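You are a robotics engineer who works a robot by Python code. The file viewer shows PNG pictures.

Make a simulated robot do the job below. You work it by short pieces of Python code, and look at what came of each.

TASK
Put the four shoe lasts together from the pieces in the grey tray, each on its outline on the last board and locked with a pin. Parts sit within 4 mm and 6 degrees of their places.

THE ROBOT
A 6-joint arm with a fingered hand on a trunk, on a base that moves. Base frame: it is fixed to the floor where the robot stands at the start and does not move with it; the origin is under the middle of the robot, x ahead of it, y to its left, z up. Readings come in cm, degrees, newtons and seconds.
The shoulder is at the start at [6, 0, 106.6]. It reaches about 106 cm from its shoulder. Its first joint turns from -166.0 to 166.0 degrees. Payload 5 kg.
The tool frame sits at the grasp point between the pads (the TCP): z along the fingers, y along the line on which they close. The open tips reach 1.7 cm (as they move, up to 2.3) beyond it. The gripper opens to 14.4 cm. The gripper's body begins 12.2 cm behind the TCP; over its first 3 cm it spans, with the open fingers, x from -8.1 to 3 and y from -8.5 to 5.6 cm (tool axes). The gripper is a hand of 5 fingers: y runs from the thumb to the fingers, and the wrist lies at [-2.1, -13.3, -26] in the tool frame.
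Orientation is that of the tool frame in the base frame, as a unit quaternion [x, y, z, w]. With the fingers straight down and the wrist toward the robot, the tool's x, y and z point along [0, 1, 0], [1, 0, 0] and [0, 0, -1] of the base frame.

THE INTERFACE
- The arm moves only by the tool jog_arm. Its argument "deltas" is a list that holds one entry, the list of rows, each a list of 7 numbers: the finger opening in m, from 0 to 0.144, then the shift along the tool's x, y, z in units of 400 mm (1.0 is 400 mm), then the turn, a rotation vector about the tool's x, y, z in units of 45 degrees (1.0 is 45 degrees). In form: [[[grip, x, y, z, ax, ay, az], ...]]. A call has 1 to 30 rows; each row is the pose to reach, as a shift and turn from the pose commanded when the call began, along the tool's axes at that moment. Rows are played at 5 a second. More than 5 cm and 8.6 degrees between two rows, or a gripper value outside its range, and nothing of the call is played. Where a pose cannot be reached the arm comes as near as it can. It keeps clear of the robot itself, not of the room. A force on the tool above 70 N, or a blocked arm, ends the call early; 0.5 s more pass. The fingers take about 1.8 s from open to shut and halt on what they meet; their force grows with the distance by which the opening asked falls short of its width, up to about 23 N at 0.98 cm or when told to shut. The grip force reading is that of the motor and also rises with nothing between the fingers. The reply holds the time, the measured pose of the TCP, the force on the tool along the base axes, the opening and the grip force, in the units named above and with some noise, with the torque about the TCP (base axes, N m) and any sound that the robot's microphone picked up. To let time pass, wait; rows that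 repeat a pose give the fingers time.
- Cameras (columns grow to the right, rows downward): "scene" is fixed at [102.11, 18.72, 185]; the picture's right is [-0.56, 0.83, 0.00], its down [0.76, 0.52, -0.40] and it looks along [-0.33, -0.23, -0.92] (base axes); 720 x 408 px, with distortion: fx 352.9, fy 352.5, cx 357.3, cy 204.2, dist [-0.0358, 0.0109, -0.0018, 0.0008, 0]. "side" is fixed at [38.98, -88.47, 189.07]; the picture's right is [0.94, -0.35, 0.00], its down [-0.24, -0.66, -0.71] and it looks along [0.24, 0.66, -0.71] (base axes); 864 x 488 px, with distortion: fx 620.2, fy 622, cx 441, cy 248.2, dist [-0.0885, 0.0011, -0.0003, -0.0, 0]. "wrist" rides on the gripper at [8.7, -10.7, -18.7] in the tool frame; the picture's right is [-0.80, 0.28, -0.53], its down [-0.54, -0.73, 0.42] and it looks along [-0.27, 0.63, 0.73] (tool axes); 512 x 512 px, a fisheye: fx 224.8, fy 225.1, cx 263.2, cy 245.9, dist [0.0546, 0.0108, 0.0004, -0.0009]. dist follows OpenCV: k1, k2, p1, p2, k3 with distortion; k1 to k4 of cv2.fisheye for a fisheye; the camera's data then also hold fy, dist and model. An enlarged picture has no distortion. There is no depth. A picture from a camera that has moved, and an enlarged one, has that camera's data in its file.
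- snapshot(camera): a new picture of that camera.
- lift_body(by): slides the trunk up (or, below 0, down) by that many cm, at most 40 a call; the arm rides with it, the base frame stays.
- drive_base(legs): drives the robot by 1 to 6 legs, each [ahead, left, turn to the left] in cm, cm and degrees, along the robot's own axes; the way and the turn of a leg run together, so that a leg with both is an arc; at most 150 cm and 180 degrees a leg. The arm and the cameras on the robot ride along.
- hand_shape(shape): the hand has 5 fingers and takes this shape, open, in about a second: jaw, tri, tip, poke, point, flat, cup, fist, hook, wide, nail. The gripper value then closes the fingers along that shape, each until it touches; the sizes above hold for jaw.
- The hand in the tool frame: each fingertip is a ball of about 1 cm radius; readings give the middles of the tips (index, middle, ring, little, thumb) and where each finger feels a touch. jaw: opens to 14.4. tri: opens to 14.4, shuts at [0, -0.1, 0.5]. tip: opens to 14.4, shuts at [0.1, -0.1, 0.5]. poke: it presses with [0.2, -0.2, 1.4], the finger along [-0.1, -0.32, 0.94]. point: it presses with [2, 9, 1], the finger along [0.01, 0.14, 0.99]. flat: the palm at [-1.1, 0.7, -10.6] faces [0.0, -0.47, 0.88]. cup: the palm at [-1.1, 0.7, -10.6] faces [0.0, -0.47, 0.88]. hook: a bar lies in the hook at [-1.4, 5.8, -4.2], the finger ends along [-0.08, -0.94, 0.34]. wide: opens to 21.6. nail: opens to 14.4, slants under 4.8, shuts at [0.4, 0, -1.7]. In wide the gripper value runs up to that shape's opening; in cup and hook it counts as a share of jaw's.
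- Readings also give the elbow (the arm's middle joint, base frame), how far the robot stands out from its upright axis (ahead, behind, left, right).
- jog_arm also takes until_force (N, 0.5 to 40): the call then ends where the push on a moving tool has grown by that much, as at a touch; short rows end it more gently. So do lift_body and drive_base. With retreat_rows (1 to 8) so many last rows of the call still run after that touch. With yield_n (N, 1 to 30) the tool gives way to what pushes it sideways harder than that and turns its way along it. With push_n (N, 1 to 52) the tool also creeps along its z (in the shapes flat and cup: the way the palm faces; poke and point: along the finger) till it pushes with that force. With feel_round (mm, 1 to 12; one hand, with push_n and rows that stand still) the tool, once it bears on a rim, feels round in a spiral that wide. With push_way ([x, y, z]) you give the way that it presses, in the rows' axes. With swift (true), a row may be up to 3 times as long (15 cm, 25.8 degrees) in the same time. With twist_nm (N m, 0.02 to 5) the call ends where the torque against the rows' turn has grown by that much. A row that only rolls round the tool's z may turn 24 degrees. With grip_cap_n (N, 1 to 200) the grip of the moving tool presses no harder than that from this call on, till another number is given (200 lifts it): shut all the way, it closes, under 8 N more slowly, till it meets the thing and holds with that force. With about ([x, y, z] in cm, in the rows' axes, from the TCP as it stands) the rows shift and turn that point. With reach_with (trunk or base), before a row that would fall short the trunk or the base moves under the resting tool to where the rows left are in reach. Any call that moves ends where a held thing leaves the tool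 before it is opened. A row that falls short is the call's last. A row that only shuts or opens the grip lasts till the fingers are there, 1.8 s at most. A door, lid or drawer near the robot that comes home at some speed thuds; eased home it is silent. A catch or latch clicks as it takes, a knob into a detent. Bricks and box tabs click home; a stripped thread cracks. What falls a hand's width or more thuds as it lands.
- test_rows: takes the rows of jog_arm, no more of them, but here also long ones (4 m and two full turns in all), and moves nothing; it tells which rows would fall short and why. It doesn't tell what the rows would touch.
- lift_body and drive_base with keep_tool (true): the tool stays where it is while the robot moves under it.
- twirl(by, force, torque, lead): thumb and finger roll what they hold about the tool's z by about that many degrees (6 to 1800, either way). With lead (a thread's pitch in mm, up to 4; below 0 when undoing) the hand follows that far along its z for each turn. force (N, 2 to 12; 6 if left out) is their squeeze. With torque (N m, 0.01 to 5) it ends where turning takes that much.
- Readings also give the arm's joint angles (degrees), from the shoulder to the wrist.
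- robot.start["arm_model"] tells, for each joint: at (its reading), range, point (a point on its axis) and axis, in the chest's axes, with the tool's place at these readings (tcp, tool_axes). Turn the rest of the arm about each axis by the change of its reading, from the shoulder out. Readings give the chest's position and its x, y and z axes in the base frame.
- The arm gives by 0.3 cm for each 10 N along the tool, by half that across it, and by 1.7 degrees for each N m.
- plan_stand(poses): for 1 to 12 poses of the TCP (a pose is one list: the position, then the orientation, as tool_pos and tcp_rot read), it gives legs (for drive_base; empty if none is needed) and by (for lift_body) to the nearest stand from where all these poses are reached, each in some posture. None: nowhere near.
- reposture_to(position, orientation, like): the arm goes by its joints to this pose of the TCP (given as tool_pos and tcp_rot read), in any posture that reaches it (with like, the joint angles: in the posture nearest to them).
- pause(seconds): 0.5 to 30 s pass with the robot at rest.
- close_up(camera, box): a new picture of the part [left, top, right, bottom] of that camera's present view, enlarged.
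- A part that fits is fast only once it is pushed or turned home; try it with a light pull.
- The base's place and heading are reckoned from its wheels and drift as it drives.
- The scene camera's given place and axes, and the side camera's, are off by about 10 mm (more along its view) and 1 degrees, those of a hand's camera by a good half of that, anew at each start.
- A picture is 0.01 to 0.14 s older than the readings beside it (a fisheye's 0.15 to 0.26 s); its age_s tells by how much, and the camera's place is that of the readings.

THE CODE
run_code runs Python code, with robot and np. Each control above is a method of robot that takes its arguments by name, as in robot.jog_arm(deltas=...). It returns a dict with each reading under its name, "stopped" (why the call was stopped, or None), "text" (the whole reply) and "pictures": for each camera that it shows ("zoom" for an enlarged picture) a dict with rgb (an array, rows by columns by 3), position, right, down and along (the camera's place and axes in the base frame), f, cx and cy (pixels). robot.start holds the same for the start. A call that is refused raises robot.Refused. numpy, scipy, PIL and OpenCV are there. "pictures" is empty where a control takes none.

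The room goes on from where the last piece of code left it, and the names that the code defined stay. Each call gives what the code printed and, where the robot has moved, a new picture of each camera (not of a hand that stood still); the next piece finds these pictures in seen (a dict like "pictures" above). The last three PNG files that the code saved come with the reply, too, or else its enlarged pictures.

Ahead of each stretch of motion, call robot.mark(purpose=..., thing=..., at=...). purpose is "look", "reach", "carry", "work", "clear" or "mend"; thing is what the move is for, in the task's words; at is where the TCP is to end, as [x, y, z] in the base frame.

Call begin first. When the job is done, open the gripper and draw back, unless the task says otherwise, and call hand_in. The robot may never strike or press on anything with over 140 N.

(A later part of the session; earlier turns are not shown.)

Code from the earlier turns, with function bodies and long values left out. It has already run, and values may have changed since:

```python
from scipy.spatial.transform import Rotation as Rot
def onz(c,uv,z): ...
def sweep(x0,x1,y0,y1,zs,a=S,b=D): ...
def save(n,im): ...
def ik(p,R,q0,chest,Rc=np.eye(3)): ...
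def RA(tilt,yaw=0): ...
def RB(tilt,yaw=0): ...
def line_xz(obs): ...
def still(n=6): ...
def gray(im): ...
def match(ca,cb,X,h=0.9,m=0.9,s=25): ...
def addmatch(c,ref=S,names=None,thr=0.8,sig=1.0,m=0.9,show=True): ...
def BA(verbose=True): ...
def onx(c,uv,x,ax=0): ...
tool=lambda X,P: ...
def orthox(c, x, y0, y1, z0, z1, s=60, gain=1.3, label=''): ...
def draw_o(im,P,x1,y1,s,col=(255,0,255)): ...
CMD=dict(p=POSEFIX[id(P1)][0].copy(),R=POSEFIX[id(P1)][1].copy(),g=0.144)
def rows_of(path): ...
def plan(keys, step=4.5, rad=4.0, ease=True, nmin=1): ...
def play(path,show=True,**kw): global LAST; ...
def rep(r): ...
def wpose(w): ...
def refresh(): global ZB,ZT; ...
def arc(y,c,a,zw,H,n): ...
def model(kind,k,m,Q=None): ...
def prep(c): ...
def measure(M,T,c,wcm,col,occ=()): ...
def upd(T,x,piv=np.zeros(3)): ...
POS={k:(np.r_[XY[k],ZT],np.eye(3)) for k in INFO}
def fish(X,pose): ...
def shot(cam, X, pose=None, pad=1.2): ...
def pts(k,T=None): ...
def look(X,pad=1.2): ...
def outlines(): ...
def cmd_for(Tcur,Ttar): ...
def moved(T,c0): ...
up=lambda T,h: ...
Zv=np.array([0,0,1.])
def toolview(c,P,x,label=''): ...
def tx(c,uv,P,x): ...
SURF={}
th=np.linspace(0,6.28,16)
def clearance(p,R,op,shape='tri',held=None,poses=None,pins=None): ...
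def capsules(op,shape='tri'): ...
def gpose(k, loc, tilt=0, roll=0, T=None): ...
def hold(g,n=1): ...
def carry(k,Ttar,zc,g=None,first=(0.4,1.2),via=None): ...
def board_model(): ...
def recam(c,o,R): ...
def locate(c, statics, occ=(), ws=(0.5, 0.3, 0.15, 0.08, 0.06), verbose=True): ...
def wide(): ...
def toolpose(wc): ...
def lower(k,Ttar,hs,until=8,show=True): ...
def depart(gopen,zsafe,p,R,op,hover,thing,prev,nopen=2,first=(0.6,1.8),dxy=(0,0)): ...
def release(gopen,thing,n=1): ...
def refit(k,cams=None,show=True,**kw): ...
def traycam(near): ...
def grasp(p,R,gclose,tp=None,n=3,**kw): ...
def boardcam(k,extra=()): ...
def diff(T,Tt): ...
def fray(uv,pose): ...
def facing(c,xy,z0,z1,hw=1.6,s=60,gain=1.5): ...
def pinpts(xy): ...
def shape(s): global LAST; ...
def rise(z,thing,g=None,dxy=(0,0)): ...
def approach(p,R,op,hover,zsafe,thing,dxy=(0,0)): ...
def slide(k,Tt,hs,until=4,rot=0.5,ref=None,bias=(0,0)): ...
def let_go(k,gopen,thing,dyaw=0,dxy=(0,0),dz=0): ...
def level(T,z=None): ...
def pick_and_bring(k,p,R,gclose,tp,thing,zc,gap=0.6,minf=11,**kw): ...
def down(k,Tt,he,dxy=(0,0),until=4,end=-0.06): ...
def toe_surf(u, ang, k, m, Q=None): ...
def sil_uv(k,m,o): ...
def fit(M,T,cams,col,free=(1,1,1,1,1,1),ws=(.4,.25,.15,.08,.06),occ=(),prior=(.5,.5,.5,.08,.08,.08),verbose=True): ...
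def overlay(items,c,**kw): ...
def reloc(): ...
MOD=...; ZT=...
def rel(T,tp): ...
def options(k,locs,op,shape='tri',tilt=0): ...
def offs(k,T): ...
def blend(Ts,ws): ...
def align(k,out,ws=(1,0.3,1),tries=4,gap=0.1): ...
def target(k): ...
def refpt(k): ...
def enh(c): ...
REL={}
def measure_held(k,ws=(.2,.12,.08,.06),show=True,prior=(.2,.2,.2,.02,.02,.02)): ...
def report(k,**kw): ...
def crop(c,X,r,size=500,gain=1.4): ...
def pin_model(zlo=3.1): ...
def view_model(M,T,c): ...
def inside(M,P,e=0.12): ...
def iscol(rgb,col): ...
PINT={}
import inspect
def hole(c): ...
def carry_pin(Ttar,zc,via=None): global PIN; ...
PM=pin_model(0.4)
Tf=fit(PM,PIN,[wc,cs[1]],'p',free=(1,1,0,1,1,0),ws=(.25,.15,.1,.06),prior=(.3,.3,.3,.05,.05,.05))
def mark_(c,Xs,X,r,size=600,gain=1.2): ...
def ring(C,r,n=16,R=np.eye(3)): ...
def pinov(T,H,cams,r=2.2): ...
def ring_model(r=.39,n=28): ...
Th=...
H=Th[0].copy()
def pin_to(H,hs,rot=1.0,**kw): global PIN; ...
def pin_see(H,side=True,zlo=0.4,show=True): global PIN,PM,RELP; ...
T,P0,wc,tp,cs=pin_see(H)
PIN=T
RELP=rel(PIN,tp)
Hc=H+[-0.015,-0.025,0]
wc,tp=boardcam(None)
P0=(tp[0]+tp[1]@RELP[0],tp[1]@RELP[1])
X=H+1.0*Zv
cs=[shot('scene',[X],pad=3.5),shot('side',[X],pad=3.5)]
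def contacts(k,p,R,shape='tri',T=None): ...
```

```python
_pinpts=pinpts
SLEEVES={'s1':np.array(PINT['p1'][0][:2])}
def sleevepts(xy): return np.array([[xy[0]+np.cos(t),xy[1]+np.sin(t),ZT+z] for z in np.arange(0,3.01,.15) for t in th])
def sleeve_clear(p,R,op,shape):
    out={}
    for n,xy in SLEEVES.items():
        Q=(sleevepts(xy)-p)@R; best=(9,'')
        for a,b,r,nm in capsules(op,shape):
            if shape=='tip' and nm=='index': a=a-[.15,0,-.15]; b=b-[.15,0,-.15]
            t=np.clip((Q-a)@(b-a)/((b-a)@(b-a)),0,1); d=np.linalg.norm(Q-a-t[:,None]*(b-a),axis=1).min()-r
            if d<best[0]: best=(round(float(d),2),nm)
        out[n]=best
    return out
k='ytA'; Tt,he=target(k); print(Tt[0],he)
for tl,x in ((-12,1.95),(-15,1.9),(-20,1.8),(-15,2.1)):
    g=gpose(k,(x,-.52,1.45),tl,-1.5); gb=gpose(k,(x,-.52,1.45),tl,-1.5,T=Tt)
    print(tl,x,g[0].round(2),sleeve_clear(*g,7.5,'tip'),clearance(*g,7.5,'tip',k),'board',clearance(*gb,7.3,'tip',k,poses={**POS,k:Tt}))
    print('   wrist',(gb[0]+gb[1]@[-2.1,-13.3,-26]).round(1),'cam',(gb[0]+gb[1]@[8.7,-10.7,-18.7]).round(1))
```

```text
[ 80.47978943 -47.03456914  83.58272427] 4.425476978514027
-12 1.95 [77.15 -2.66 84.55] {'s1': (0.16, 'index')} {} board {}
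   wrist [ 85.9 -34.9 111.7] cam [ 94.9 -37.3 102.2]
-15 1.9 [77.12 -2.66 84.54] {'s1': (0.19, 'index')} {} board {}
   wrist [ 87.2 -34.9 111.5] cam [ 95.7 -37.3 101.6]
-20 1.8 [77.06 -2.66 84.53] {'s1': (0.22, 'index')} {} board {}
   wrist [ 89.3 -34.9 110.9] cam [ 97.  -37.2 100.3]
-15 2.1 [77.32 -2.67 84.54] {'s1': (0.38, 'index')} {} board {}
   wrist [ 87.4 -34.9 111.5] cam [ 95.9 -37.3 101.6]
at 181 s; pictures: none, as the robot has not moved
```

```python
robot.mark(purpose='work',thing='pin for last 34 L',at=(CMD['p']-0.2*Zv).tolist())
r=play([(CMD['p']-h*Zv,CMD['R'],0.0) for h in (0.12,0.22,0.22)],until_force=8)
k='ytA'; p,R=gpose(k,(1.97,-.52,1.5),-15,-1.5); op=0.076
r=release(0.026,'pin for last 34 L')
r=depart(0.026,95.5,p+[0.25,0,0],R,op,3.4,'toe of 37 L','pin for last 34 L',first=(0.6,1.8),nopen=0)
wc,tp=traycam(p)
Tw,_=refit(k,[wc],free=(1,1,0,0,0,1))
X=H+0.7*Zv; cs=[shot('scene',[X],pad=3.5),shot('side',[X],pad=3.5)]
PM=pin_model(4.9); Tp=(H-4.78*Zv,np.eye(3))
save('ov',np.hstack([mark_(c,[(Tp[0]+view_model(PM,Tp,c)['P'],(255,0,0))],X,3.0) for c in cs]+[mark_(wc,[],p,7)]))
```

```text
t 181.6 stop None pos [ 68.09 -25.27  91.98] err [-0.14 -0.14  0.06] [-0.02 -0.19  0.  ] F [0.0, 1.3, 1.6] M [0.01, -0.01, -0.02] open 0.93 gf 15.5
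   tips [[0.1, 1.42, 0.61], [-1.25, -0.21, -8.34]] [-0.01, -1.6, 0.38] q [23.3, 8.1, 0.0, 121.6, -65.1, 53.1, 88.3] chest z 106.63
   > touch: [[0.11, 0.74, 0.65], -, -, -, [0.04, -0.82, 0.43]]
   > joints allow a turn about the tool's z of: [160.0, -40.0]
t 186.4 stop None pos [77.37 -2.79 87.94] err [-0.07 -0.13 -0.05] [ 0.32 -0.16 -0.09] F [-0.3, 0.0, 1.7] M [0.03, 0.03, -0.03] open 7.28 gf 0.0
   tips [[0.04, 4.84, 0.58], [-1.27, -0.53, -6.66]] [0.07, -4.93, 0.41] q [-4.5, 29.2, 0.0, 97.5, -61.5, 88.3, 79.9] chest z 106.57
   > joints allow a turn about the tool's z of: [90.0, -70.0]
  cam [ 0.17  0.09 -0.  ] [-0.11  0.03 -0.08] n [43, 24, 34, 0, 43, 47] med 0.101 mm sd [0.015 0.017 0.016]
  tool by vision - cmd [ 0.08 -0.05 -0.03] [ 0.21 -0.14 -0.17]  - reading [0.15 0.08 0.02]
ytA  fit t [75.11 -2.14 82.66] rpy [ 0.   0.  -0.4] n [84] med 0.114 mm sd [0.008 0.007 0.   ] [0.   0.   0.18]
at 186 s; pictures: scene, wrist, side, ov.png
```

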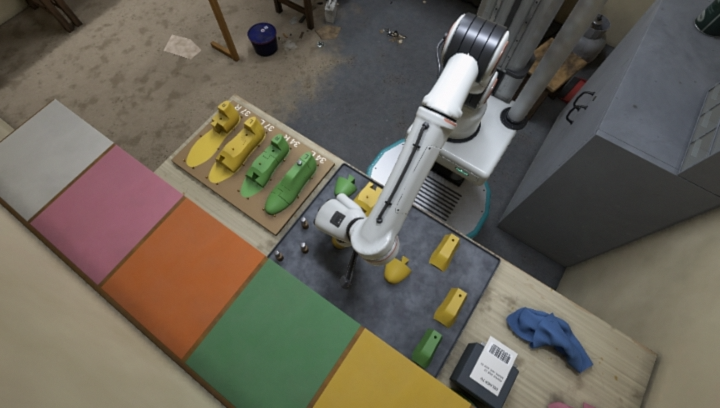

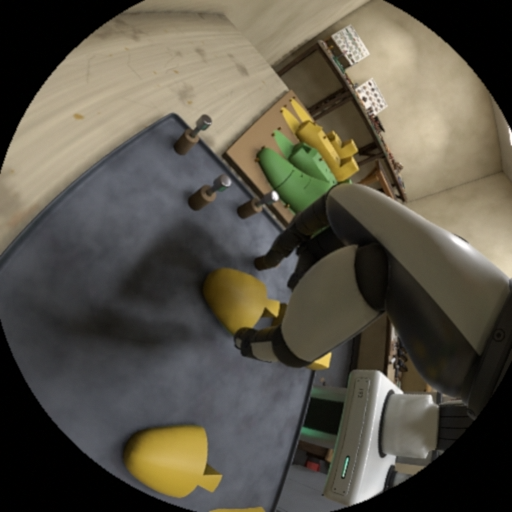

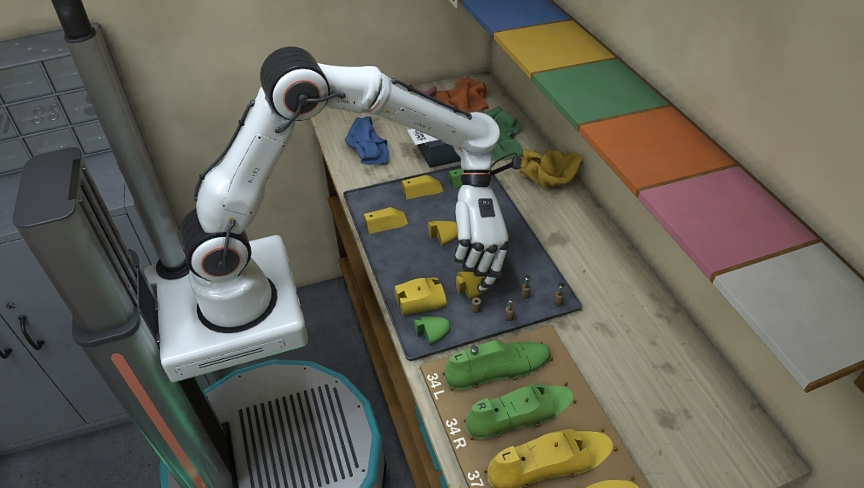

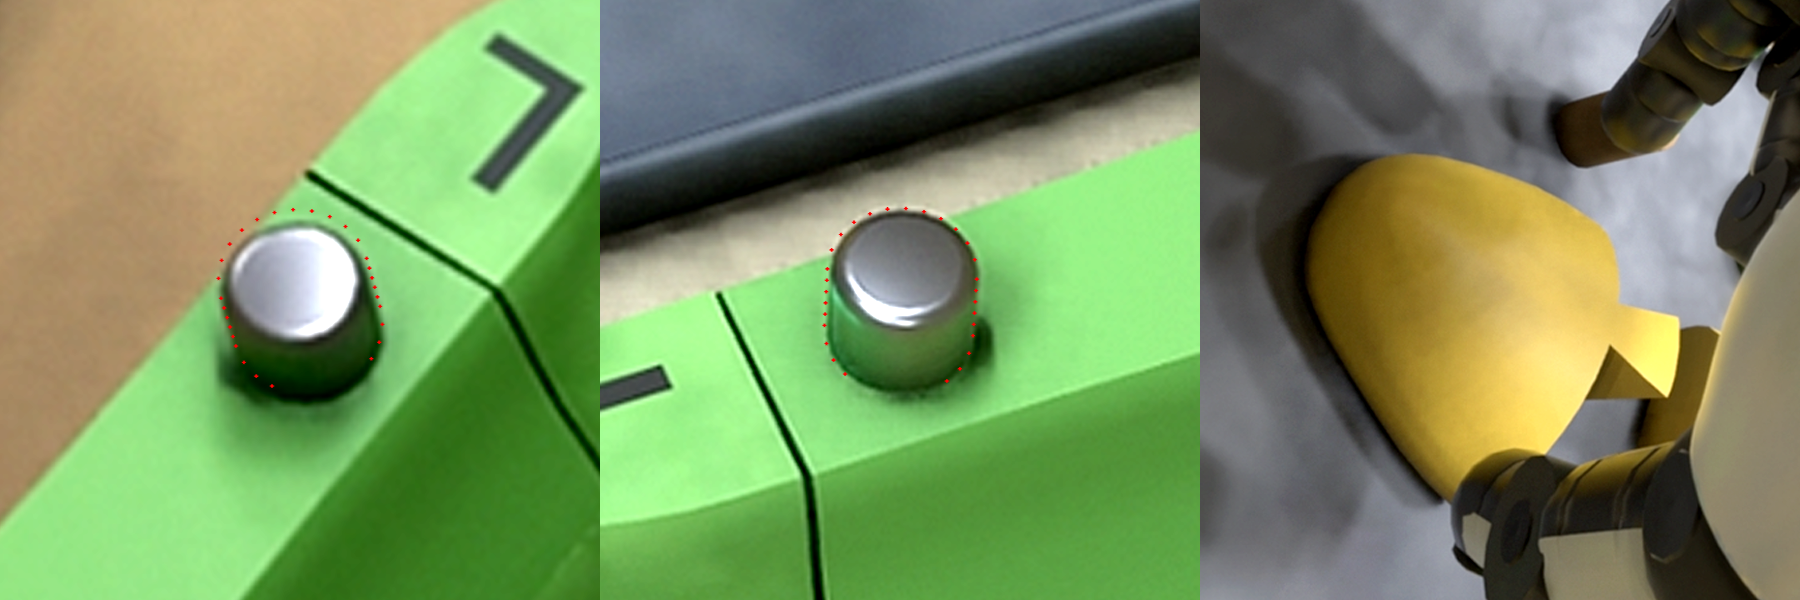

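```python
POS[k]=Tw
p,R=gpose(k,(1.97,-.52,1.43),-15,-1.5); print(p,sleeve_clear(p,R,7.6,'tip'))
robot.mark(purpose='reach',thing='toe of 37 L',at=p.tolist())
CMD['p']=tp[0].copy()
path=plan([(p,R,CMD['g'])],step=1.4)+[(p,R,CMD['g'])]
r=play(path,until_force=6,grip_cap_n=200)
if not r['stopped']:
    r=play(hold(0.052,3))
wc,tp=traycam(p); Tw,_=refit(k,[wc]); print(diff(Tw,POS[k]))
cs=[shot('side',[p],pad=7)]
save('ov',np.hstack([overlay([(MOD[k],Tw,k[0])],wc,size=700,pad=120)[:700,:700],mark_(cs[0],[],p+[0,-4,0],6,size=700)]))
```

```text
[77.19266453 -2.68287192 84.52357806] {'s1': (0.22, 'index')}
t 188.3 stop None pos [77.01 -2.71 84.63] err [-0.18 -0.03  0.11] [ 0.32 -0.16  0.16] F [0.7, -0.4, -0.2] M [0.02, -0.01, 0.05] open 7.28 gf 0.0
   tips [[0.04, 4.84, 0.58], [-1.27, -0.53, -6.66]] [0.07, -4.93, 0.41] q [-4.6, 31.8, 0.0, 99.0, -60.6, 84.1, 84.1] chest z 106.57
   > joints allow a turn about the tool's z of: [140.0, -70.0]
t 189.5 stop None pos [77.02 -2.71 84.62] err [-0.17 -0.03  0.1 ] [ 0.2  -0.16  0.17] F [0.6, -1.3, 0.6] M [0.03, 0.0, -0.04] open 6.07 gf 5.1
   tips [[0.0, 4.15, 0.6], [-1.19, -0.47, -7.2]] [-0.06, -4.18, 0.36] q [-4.6, 31.8, 0.0, 99.0, -60.6, 84.1, 84.1] chest z 106.56
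   > mean force: [-0.03, 0.04, 0.13]
   > touch: [[-0.08, 3.4, 0.98], -, -, -, [-0.3, -3.43, 0.81]]
   > joints allow a turn about the tool's z of: [140.0, -70.0]
  cam [ 0.17 -0.11 -0.05] [ 0.05 -0.03 -0.18] n [45, 51, 33, 0, 21, 26] med 0.093 mm sd [0.016 0.027 0.02 ]
  tool by vision - cmd [-0.03 -0.08  0.03] [ 0.26 -0.19 -0.01]  - reading [ 0.14 -0.06 -0.06]
ytA  fit t [75.22 -2.08 82.72] rpy [ 0.4  -0.86 -0.22] n [57] med 0.05 mm sd [0.026 0.026 0.036] [0.56 0.56 0.42]
(array([0.11, 0.06, 0.06]), array([ 0.39, -0.86,  0.19]))
at 190 s; pictures: scene, wrist, side, ov.png
```

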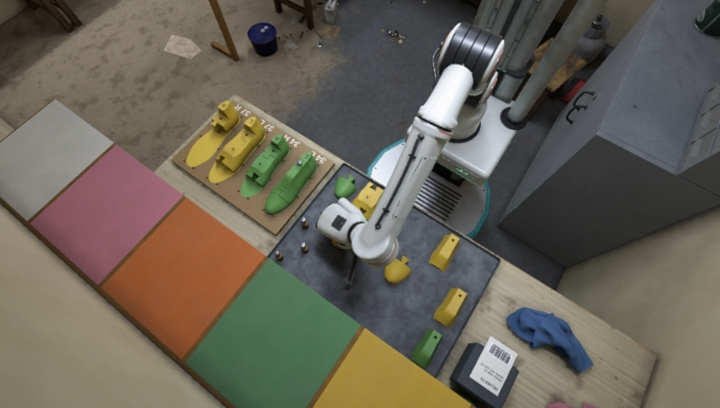

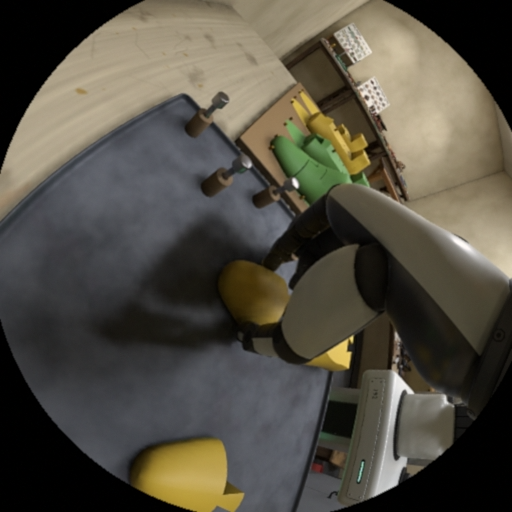

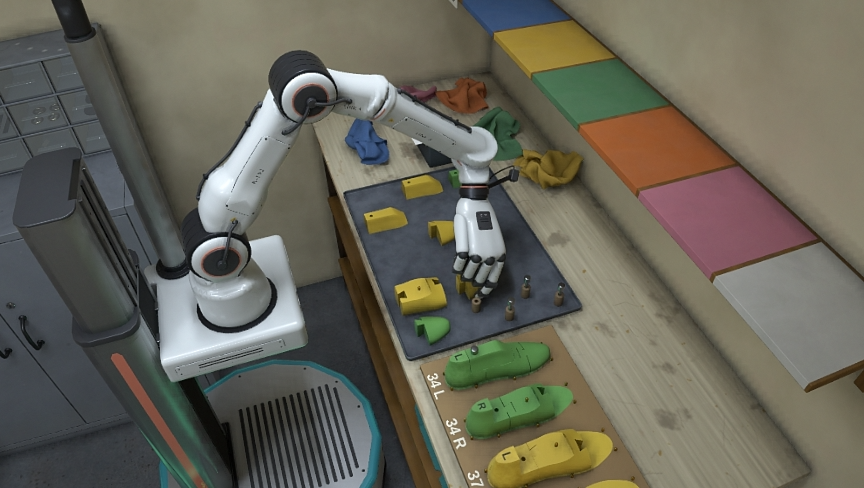

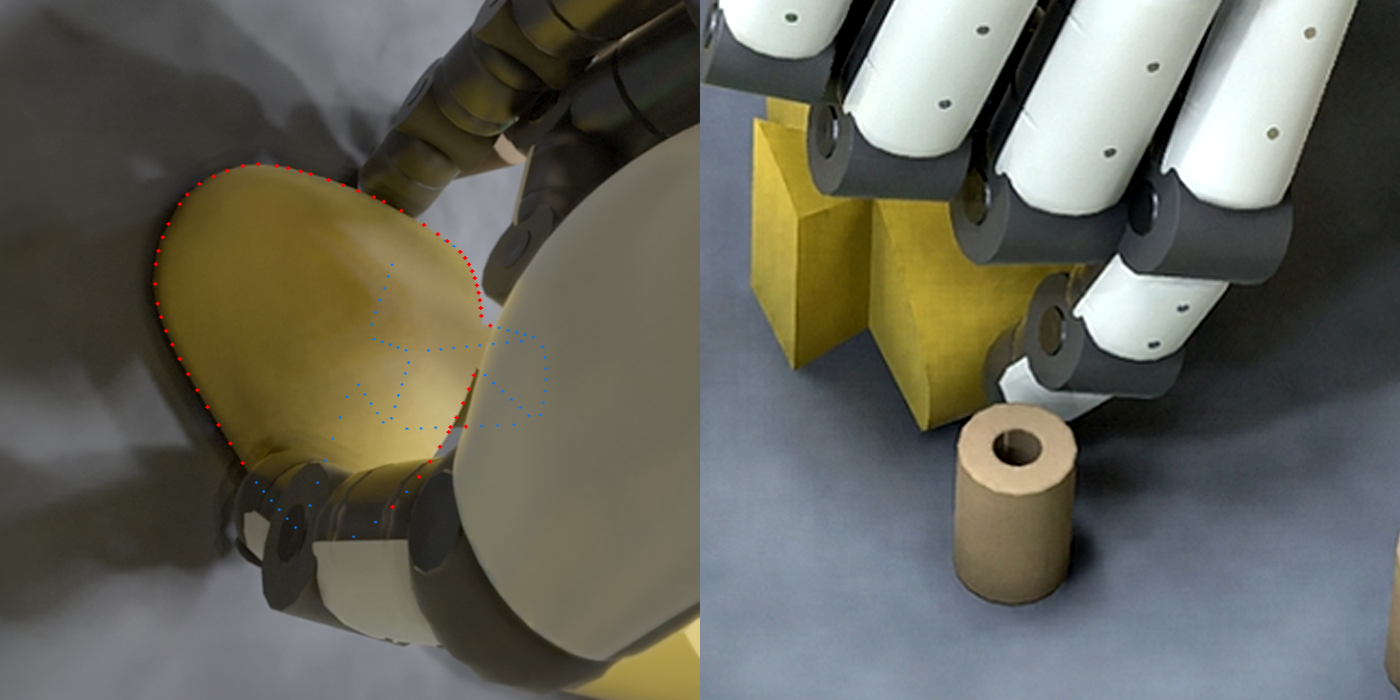

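```python
for i in range(4):
    s=robot.snapshot(camera='side'); print([l for l in s['text'].split('\n') if l.startswith(('t:','touch','grasp','opening','force'))])
print(s['text'])
contacts(k,tp[0],tp[1],shape='tip')
X=tp[0]+tp[1]@[0,-4.2,0.8]; X2=tp[0]+tp[1]@[0,4.2,0.8]
save('ov',np.hstack([mark_(wc,[],X,2.5,gain=1.8),mark_(wc,[],X2,2.5,gain=1.8),mark_(cs[0],[],X2,2.5,gain=1.5)]))
```

```text
[]
[]
[]
[]
taken
    index t 4.24 at [ 1.7  -4.13  1.05] normal [ 0.33 -0.93  0.14] angle to opposite 22
    thumb t 4.44 at [1.68 3.08 1.31] normal [0.31 0.89 0.35] angle to opposite 26
at 190 s; pictures: ov.png
```

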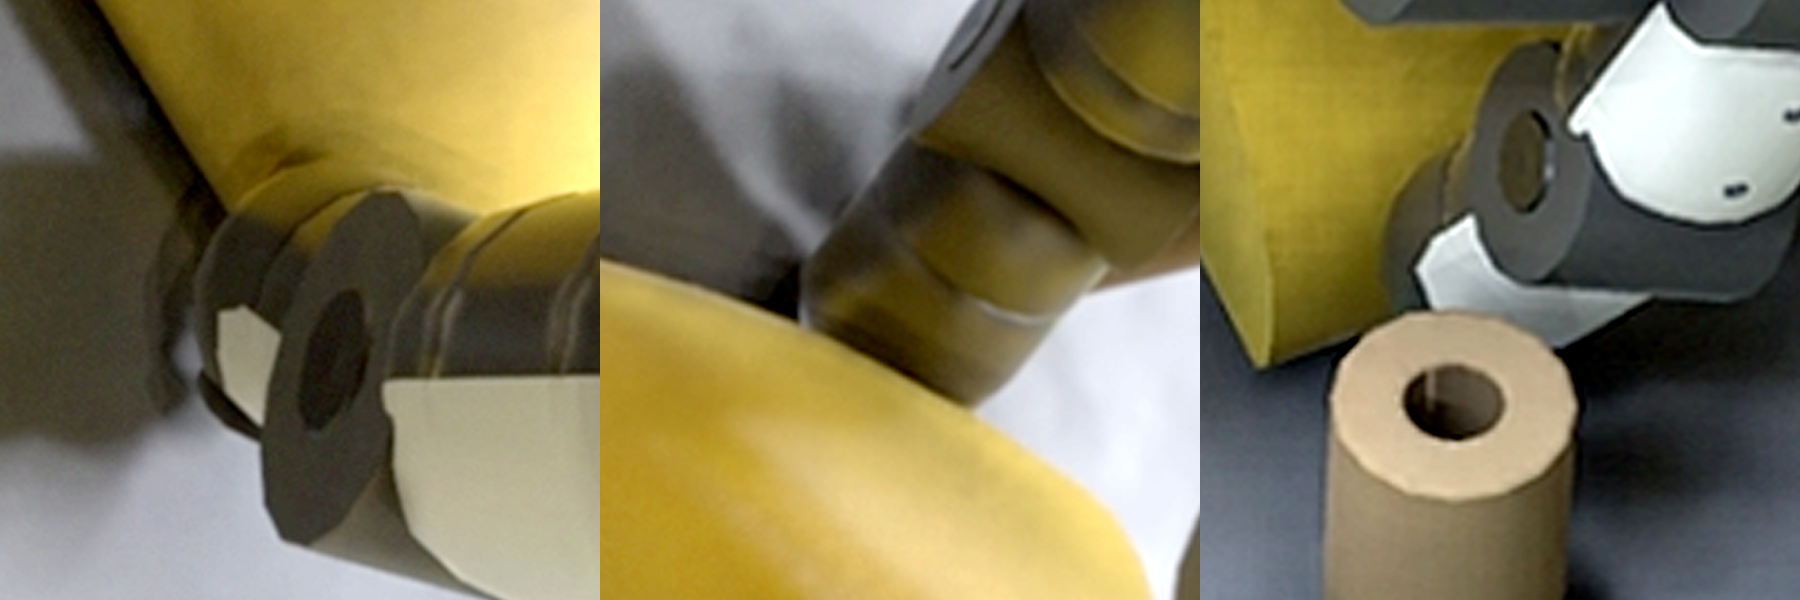

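```python
e=CMD['p']+[0.2,2.7,0]
robot.mark(purpose='mend',thing='toe of 37 L',at=e.tolist())
r=play(plan([(e,CMD['R'],0.052)],step=1.2)+[(e,CMD['R'],0.052)])
POS[k]=(POS[k][0]+[0.2,2.7,0],POS[k][1])
wc,tp=traycam(e); Tw,_=refit(k,[wc]); print(diff(Tw,POS[k]))
save('ov',overlay([(MOD[k],Tw,k[0])],wc,size=700,pad=120))
```

```text
t 190.8 stop None pos [ 7.721e+01 -2.000e-02  8.447e+01] err [-0.18 -0.04 -0.05] [ 0.2  -0.16  0.17] F [0.4, 0.3, 0.4] M [0.01, 0.02, -0.02] open 6.07 gf 5.2
   tips [[0.0, 4.15, 0.6], [-1.23, -0.45, -7.32]] [-0.06, -4.18, 0.36] q [-7.4, 32.4, 0.0, 98.0, -60.1, 86.1, 85.0] chest z 106.57
   > touch: [[-0.11, 3.39, 1.0], -, -, -, [-0.2, -3.39, 0.77]]
   > joints allow a turn about the tool's z of: [140.0, -70.0]
  cam [ 0.12 -0.02  0.04] [-0.04  0.07 -0.06] n [18, 0, 23, 45] med 0.089 mm sd [0.033 0.067 0.027]
  tool by vision - cmd [-0.1  -0.06  0.01] [ 0.16 -0.09  0.12]  - reading [ 0.09 -0.02  0.06]
ytA  fit t [75.32  0.63 82.7 ] rpy [ 0.34 -0.59 -0.45] n [55] med 0.067 mm sd [0.026 0.032 0.036] [0.48 0.56 0.5 ]
(array([0.01, 0.07, 0.04]), array([ 0.34, -0.59, -0.05]))
at 191 s; pictures: scene, wrist, side, ov.png
```

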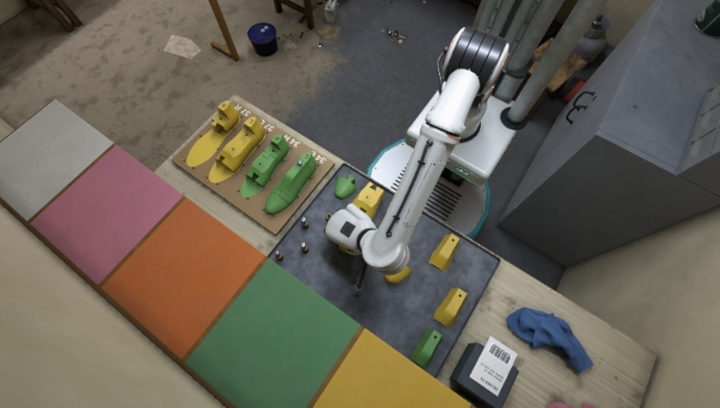

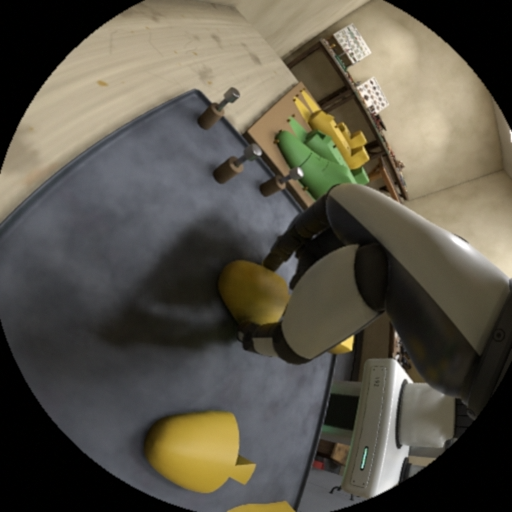

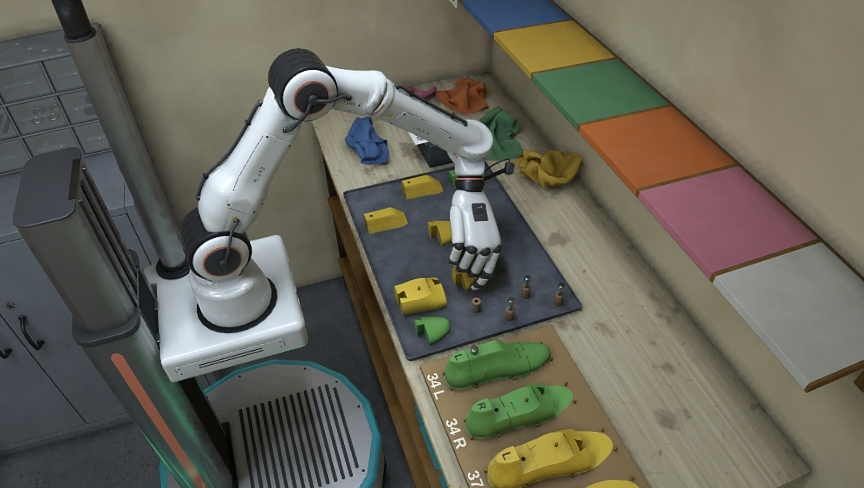

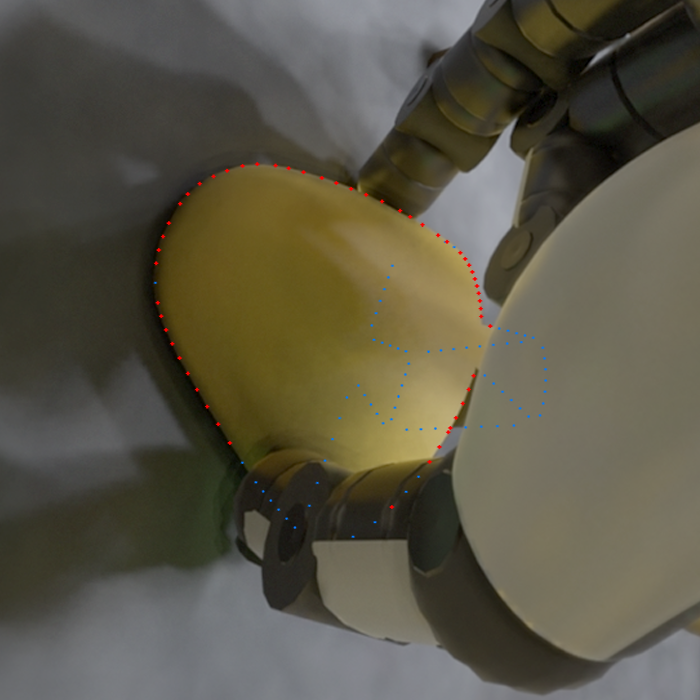

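```python
POS[k]=(np.r_[Tw[0][:2]-[0.05,0.03],ZT],Rot.from_euler('z',-0.5,degrees=True).as_matrix())
p,R=gpose(k,(1.8,-.52,1.25),0,-.9); op=0.078
print(p,sleeve_clear(p,R,7.8,'tri'),clearance(p,R,7.8,'tri',k))
e=p+4.8*Zv
robot.mark(purpose='mend',thing='toe of 37 L',at=e.tolist())
a=CMD['p'].copy(); path=hold(0.078,1); sv=dict(CMD); CMD['g']=0.078
path+=plan([(a+1.5*Zv,CMD['R'],0.085),(e,R,0.11)],step=3.0); CMD.update(sv)
r=play(path,show=False); rep(r)
r=shape('tri')
robot.mark(purpose='reach',thing='toe of 37 L',at=p.tolist())
r=play([(p+4.5*Zv,R,op),(p+3.7*Zv,R,op),(p+3.0*Zv,R,op)])
wc,tp=traycam(p); Tw,_=refit(k,[wc],free=(1,1,0,0,0,1))
save('ov',overlay([(MOD[k],Tw,k[0])],wc,size=700,pad=120))
```

```text
[7.70636148e+01 5.86525748e-02 8.43590049e+01] {'s1': (0.66, 'middle')} {}
t 193.0 stop None pos [7.669e+01 1.000e-02 8.921e+01] err [-0.37 -0.05  0.05] [ 0.25 -0.11  0.04] F [-0.7, 0.8, 0.4] M [0.01, 0.0, 0.01] open 11.12 gf 0.0
   tips [[-0.05, 6.49, 0.68], [-1.19, -0.54, -6.62]] [-0.03, -6.58, 0.44] q [-8.8, 18.7, 0.0, 111.1, -61.3, 74.5, 101.3] chest z 106.56
   > joints allow a turn about the tool's z of: [130.0, -70.0]
t 195.0 stop None pos [7.683e+01 5.000e-02 8.734e+01] err [-0.23 -0.01 -0.02] [ 0.36 -0.34  0.04] F [0.5, 0.2, -1.0] M [-0.01, 0.04, -0.02] open 8.84 gf 5.3
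   tips [[1.23, 5.19, 0.56], [-1.27, 5.12, 0.56]] [0.06, -5.7, 0.42] q [-8.7, 20.3, 0.0, 111.9, -61.1, 72.0, 103.9] chest z 106.57
   > joints allow a turn about the tool's z of: [130.0, -70.0]
  cam [ 0.26 -0.17  0.01] [ 0.32  0.17 -0.07] n [14, 0, 50, 50] med 0.085 mm sd [0.035 0.101 0.02 ]
  tool by vision - cmd [-0.05 -0.06 -0.04] [ 0.68 -0.17 -0.03]  - reading [ 0.19 -0.05 -0.02]
ytA  fit t [75.27  0.61 82.66] rpy [ 0.    0.   -0.32] n [91] med 0.081 mm sd [0.006 0.006 0.   ] [0.   0.   0.13]
at 195 s; pictures: scene, wrist, side, ov.png
```

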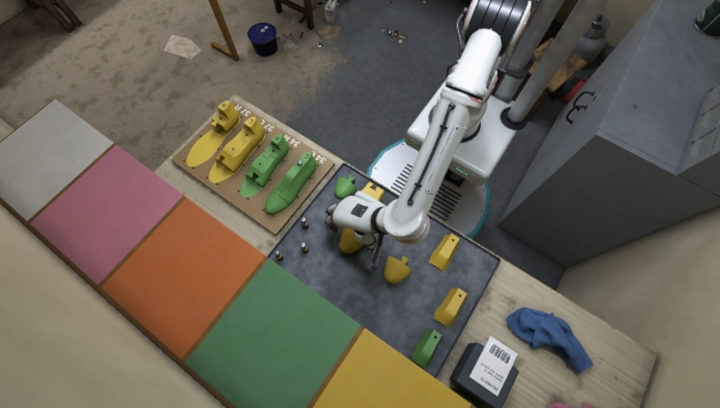

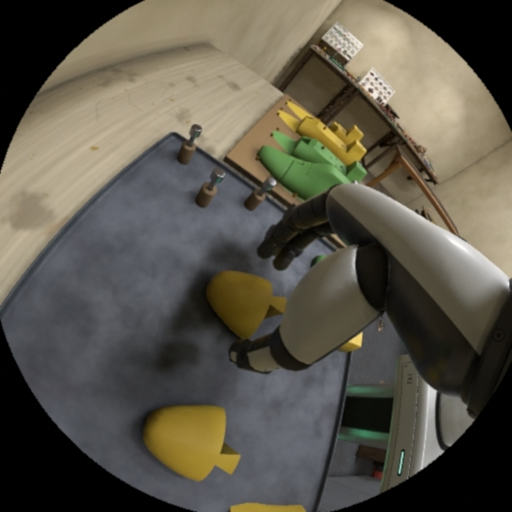

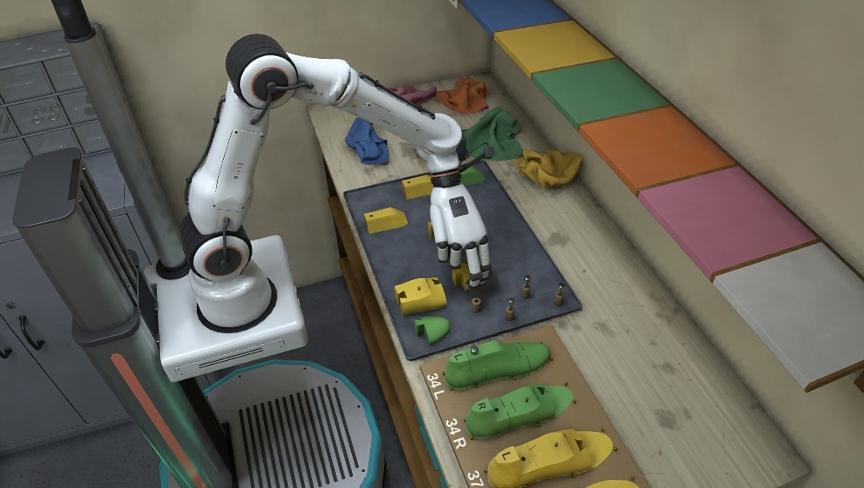

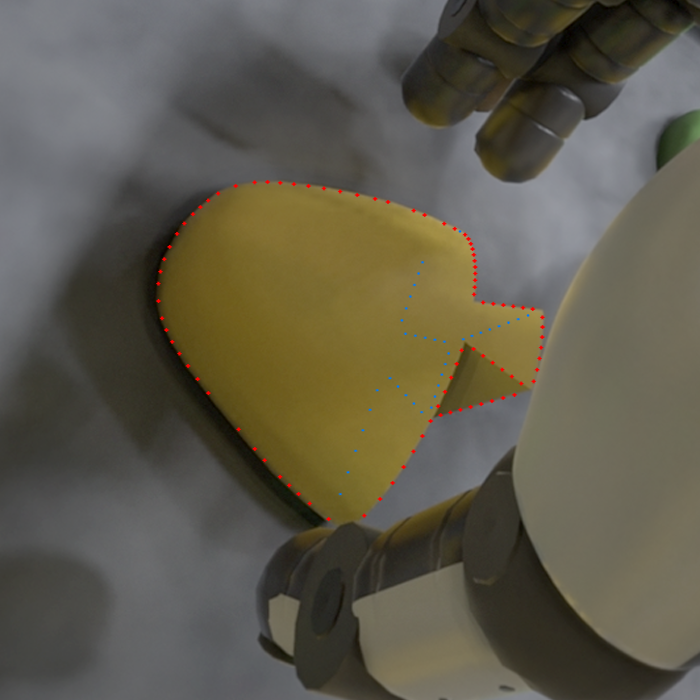

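```python
def pick_and_bring(k,p,R,gclose,tp,thing,zc,gap=0.6,minf=11,off=(0,0),**kw):
    r=grasp(p,R,gclose,tp)
    wc,tp=traycam(p); Tw,_=refit(k,[wc],prior=(.3,.3,.05,.01,.01,.05)); POS[k]=Tw; REL[k]=rel(Tw,tp)
    if r['grasp_force']<minf or r['stopped']:
        save('ov',overlay([(MOD[k],Tw,k[0])],wc,size=600,pad=120)); return None
    Tt,he=target(k); robot.mark(purpose='carry',thing=thing,at=cmd_for(POS[k],Tt)[0].tolist())
    Tg=up(Tt,he+gap); Tg=(Tg[0]+np.r_[off,0],Tg[1])
    r=carry(k,Tg,zc,**kw)
    if r['stopped']: return None
    return report(k)
POS[k]=Tw; p,R=gpose(k,(1.8,-.52,1.25),0,-.9)
out=pick_and_bring(k,p,R,0.048,tp,'toe of 37 L',90.5,gap=0.8)
```

```text
t 197.4 stop None pos [76.91  0.1  84.48] err [-0.15  0.03  0.12] [ 0.36 -0.34 -0.14] F [0.7, 0.2, 1.2] M [-0.02, 0.0, -0.01] open 6.01 gf 23.1
   tips [[1.2, 3.74, 0.53], [-1.19, 4.31, 0.6]] [0.12, -4.13, 0.45] q [-8.8, 23.4, 0.0, 112.4, -61.5, 68.8, 107.7] chest z 106.57
   > mean force: [0.21, 0.06, 0.13]
   > touch: [[1.08, 3.07, 0.93], [-1.25, 3.68, 0.87], -, -, [-0.23, -3.37, 0.65]]
   > joints allow a turn about the tool's z of: [130.0, -300.0]
  cam [ 0.16 -0.05  0.02] [-0.05 -0.   -0.12] n [31, 0, 22, 47] med 0.074 mm sd [0.027 0.062 0.031]
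  tool by vision - cmd [-0.01 -0.02  0.15] [ 0.31 -0.34 -0.26]  - reading [ 0.14 -0.05  0.03]
ytA  fit t [75.3   0.74 82.69] rpy [-0.3  -0.35 -1.79] n [60] med 0.048 mm sd [0.015 0.021 0.035] [0.42 0.34 0.27]
t 201.8 stop None pos [ 82.14 -47.53  90.45] err [-0.13  0.12 -0.01] [ 0.28 -0.12 -0.17] F [0.6, 0.4, -0.7] M [-0.02, 0.03, -0.01] open 5.91 gf 23.0
   tips [[1.27, 3.69, 0.54], [-1.19, 4.31, 0.6]] [-0.06, -4.15, 0.38] q [36.8, 44.6, 0.0, 67.9, -52.3, 58.3, 55.9] chest z 106.6
   > touch: [[1.06, 3.1, 0.88], [-1.34, 3.55, 0.92], -, -, [-0.18, -3.44, 0.74]]
   > joints allow a turn about the tool's z of: [40.0, -40.0]
expected [ 80.48 -47.03  88.81]
  cam [ 0.26  0.16 -0.04] [-0.16  0.09 -0.1 ] n [242, 13, 78, 38, 0, 35, 134, 8, 37, 24] med 0.129 mm sd [0.009 0.012 0.009]
  tool by vision - cmd [ 0.08  0.24 -0.01] [ 0.12 -0.03 -0.27]  - reading [0.21 0.12 0.  ]
ytA  fit t [ 80.53 -46.76  88.57] rpy [0.48 0.41 0.07] n [51, 29, 63] med 0.109 mm sd [0.006 0.008 0.013] [0.28 0.23 0.14]
   against rigid [-0.03  0.02 -0.09] [ 0.68  0.12 -0.01]
ytAytA
all [0.05 0.28 0.56] [ 0.48  0.41 -0.01]
wrist [0.07 0.29 0.59] [0.38 0.2  0.04]
fixed [0.06 0.29 0.53] [1.1  0.23 0.06]
at 202 s; pictures: scene, wrist, side, ov.png
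```

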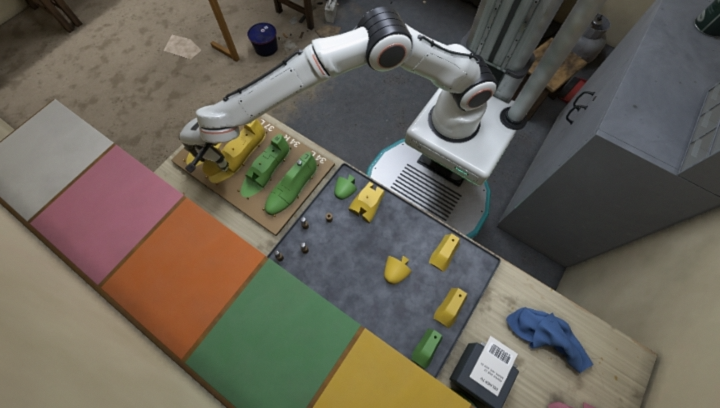

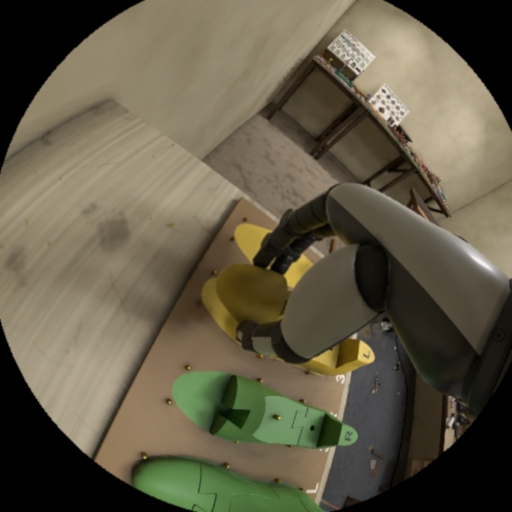

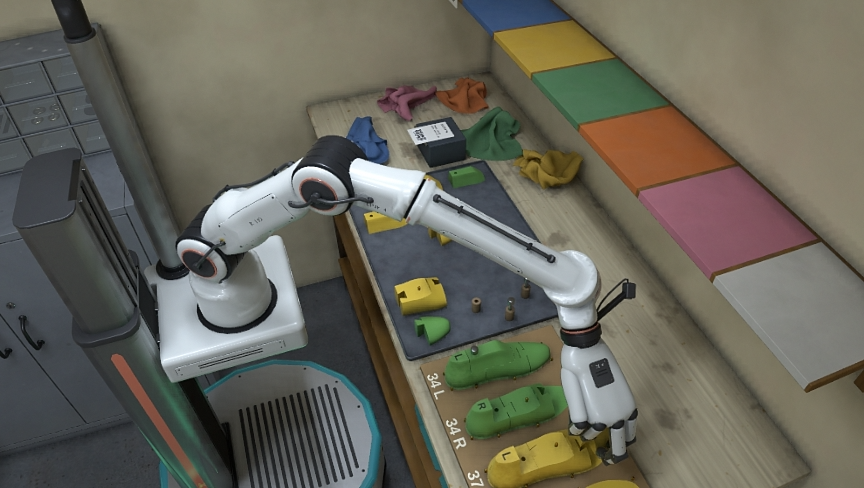

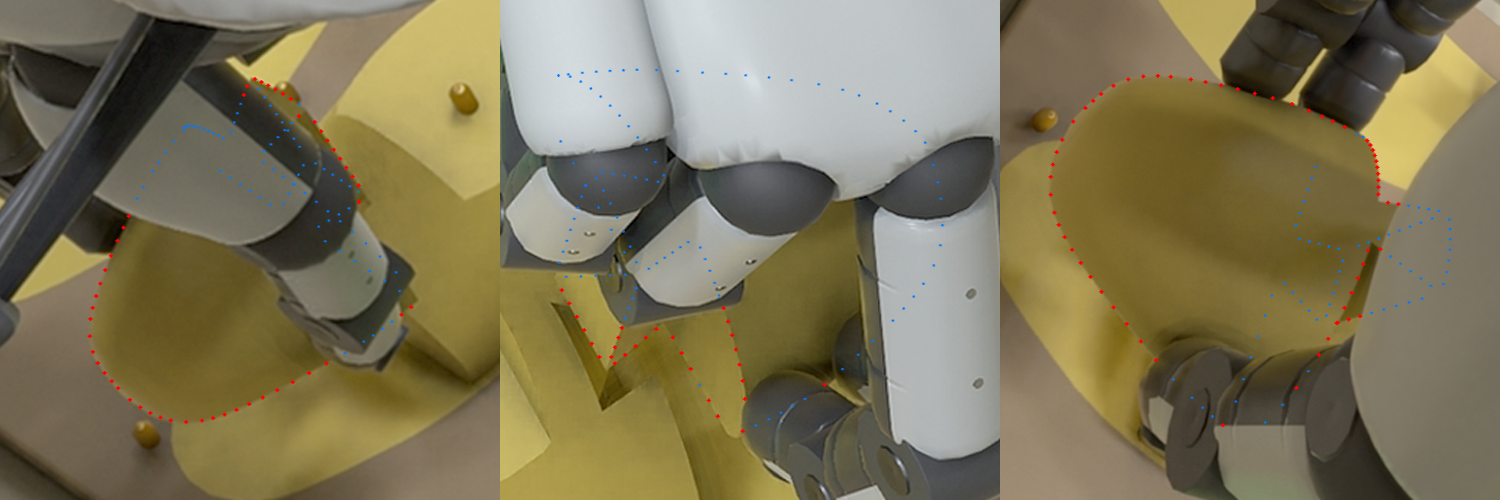

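```python
ok,d=align(k,out,ws=(1,0.3,0.6))
print(ok,d)
```

```text
-> offset [0.056 0.282 0.556]
t 202.5 stop None pos [ 82.03 -47.85  89.91] err [-0.19  0.07 -0.1 ] [ 0.16 -0.08 -0.05] F [-0.6, 0.4, -1.0] M [-0.01, -0.03, -0.02] open 5.88 gf 23.2
   tips [[1.34, 3.73, 0.48], [-1.19, 4.31, 0.6]] [-0.06, -4.15, 0.38] q [37.0, 44.7, 0.0, 68.5, -52.6, 57.2, 56.8] chest z 106.6
   > touch: [[1.12, 2.96, 0.8], [-1.31, 3.59, 0.92], -, -, [-0.32, -3.41, 0.72]]
   > joints allow a turn about the tool's z of: [40.0, -40.0]
  cam [0.31 0.15 0.21] [-0.02  0.04 -0.15] n [226, 6, 78, 45, 0, 33, 134, 14, 35, 7] med 0.126 mm sd [0.01  0.012 0.01 ]
  tool by vision - cmd [0.08 0.24 0.11] [ 0.13 -0.04 -0.19]  - reading [0.27 0.16 0.22]
ytA  fit t [ 80.43 -47.08  88.19] rpy [-0.01  0.44  0.3 ] n [51, 30, 60] med 0.104 mm sd [0.005 0.008 0.013] [0.28 0.22 0.13]
   against rigid [-0.04 -0.03 -0.04] [-0.17  0.18  0.16]
ytAytA
all [-0.05 -0.05  0.19] [-0.01  0.44  0.22]
wrist [ 0.01 -0.02  0.23] [-0.01 -0.1   0.2 ]
fixed [-0.03 -0.03  0.14] [0.51 0.03 0.32]
 -> offset [-0.03  -0.037  0.181]
t 203.5 stop None pos [ 82.05 -47.83  89.86] err [-0.21  0.06 -0.07] [ 0.19 -0.02  0.02] F [-0.2, 0.4, -0.6] M [0.02, 0.02, 0.04] open 5.88 gf 22.6
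   tips [[1.34, 3.73, 0.48], [-1.19, 4.31, 0.6]] [-0.06, -4.15, 0.38] q [37.0, 44.9, 0.0, 68.3, -52.7, 57.2, 56.9] chest z 106.61
   > touch: [[1.06, 2.95, 0.81], [-1.26, 3.54, 0.96], -, -, [-0.32, -3.36, 0.64]]
   > joints allow a turn about the tool's z of: [40.0, -40.0]
  cam [0.29 0.08 0.01] [-0.05  0.04 -0.19] n [231, 6, 78, 45, 0, 30, 137, 15, 34, 7] med 0.125 mm sd [0.01  0.012 0.009]
  tool by vision - cmd [ 0.03  0.15 -0.05] [ 0.14  0.01 -0.18]  - reading [0.24 0.09 0.03]
ytA  fit t [ 80.39 -47.13  88.03] rpy [0.57 1.96 0.58] n [50, 32, 61] med 0.102 mm sd [0.005 0.008 0.012] [0.26 0.2  0.12]
   against rigid [-0.04  0.    0.08] [0.59 1.54 0.31]
ytAytA
all [-0.08 -0.1   0.05] [0.56 1.96 0.49]
wrist [-0.07 -0.08  0.07] [0.44 1.86 0.54]
fixed [-0.09 -0.1   0.05] [0.86 2.07 0.43]
 -> offset [-0.08  -0.1    0.051]
t 204.3 stop None pos [ 82.22 -47.63  89.81] err [-0.11  0.16 -0.17] [ 0.36 -0.33 -0.1 ] F [0.3, -0.1, -0.6] M [0.02, 0.01, 0.01] open 5.86 gf 22.7
   tips [[1.34, 3.73, 0.48], [-1.19, 4.31, 0.6]] [-0.06, -4.15, 0.38] q [36.9, 44.4, 0.0, 69.3, -52.6, 56.2, 57.9] chest z 106.6
   > mean force: [0.3, 0.38, -1.02]
   > touch: [[1.14, 2.95, 0.71], [-1.34, 3.62, 0.93], -, -, [-0.26, -3.37, 0.69]]
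   > joints allow a turn about the tool's z of: [40.0, -40.0]
  cam [0.21 0.12 0.01] [-0.13  0.22 -0.01] n [225, 7, 76, 44, 0, 31, 136, 14, 33, 8] med 0.127 mm sd [0.01  0.011 0.009]
  tool by vision - cmd [ 0.02  0.24 -0.1 ] [ 0.23 -0.11 -0.11]  - reading [0.14 0.08 0.07]
ytA  fit t [ 80.48 -46.95  87.98] rpy [0.66 1.12 0.54] n [50, 32, 62] med 0.111 mm sd [0.005 0.009 0.012] [0.29 0.2  0.12]
   against rigid [ 0.   -0.01 -0.01] [ 0.17 -0.22  0.01]
ytAytA
all [ 0.01  0.08 -0.01] [0.65 1.13 0.45]
wrist [0.02 0.1  0.01] [0.41 0.95 0.4 ]
fixed [-0.    0.07  0.  ] [0.95 1.31 0.41]
 -> offset [ 0.005  0.079 -0.007]
t 205.0 stop None pos [ 82.13 -47.78  89.8 ] err [-0.2   0.09 -0.27] [0.42 0.07 0.24] F [0.6, -1.1, -1.4] M [-0.03, 0.01, -0.01] open 5.84 gf 23.1
   tips [[1.22, 3.73, 0.56], [-1.19, 4.13, 0.47]] [0.14, -4.12, 0.44] q [37.0, 44.4, 0.0, 69.1, -52.5, 56.3, 57.7] chest z 106.61
   > mean force: [-0.05, -0.19, -0.97]
   > touch: [[1.07, 2.98, 0.75], [-1.28, 3.54, 0.93], -, -, [-0.22, -3.44, 0.68]]
   > joints allow a turn about the tool's z of: [40.0, -40.0]
  cam [0.28 0.13 0.09] [-0.02  0.12 -0.19] n [220, 7, 77, 49, 0, 31, 138, 13, 34, 6] med 0.126 mm sd [0.01  0.011 0.009]
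  tool by vision - cmd [ 0.01  0.24 -0.15] [0.4  0.19 0.05]  - reading [0.21 0.15 0.12]
ytA  fit t [ 80.51 -46.97  87.99] rpy [ 0.87  0.34 -0.67] n [52, 31, 63] med 0.122 mm sd [0.005 0.011 0.013] [0.34 0.21 0.14]
   against rigid [ 0.05  0.05 -0.02] [ 0.21 -0.79 -1.27]
ytAytA
all [ 0.01  0.07 -0.02] [ 0.87  0.33 -0.76]
wrist [0.02 0.1  0.01] [ 0.62  0.34 -0.8 ]
fixed [ 0.01  0.06 -0.01] [ 0.95  0.49 -0.94]
 -> offset [ 0.012  0.076 -0.012]
False [ 0.01175209  0.07589546 -0.0120632 ]
at 205 s; pictures: scene, wrist, side, ov.png
```

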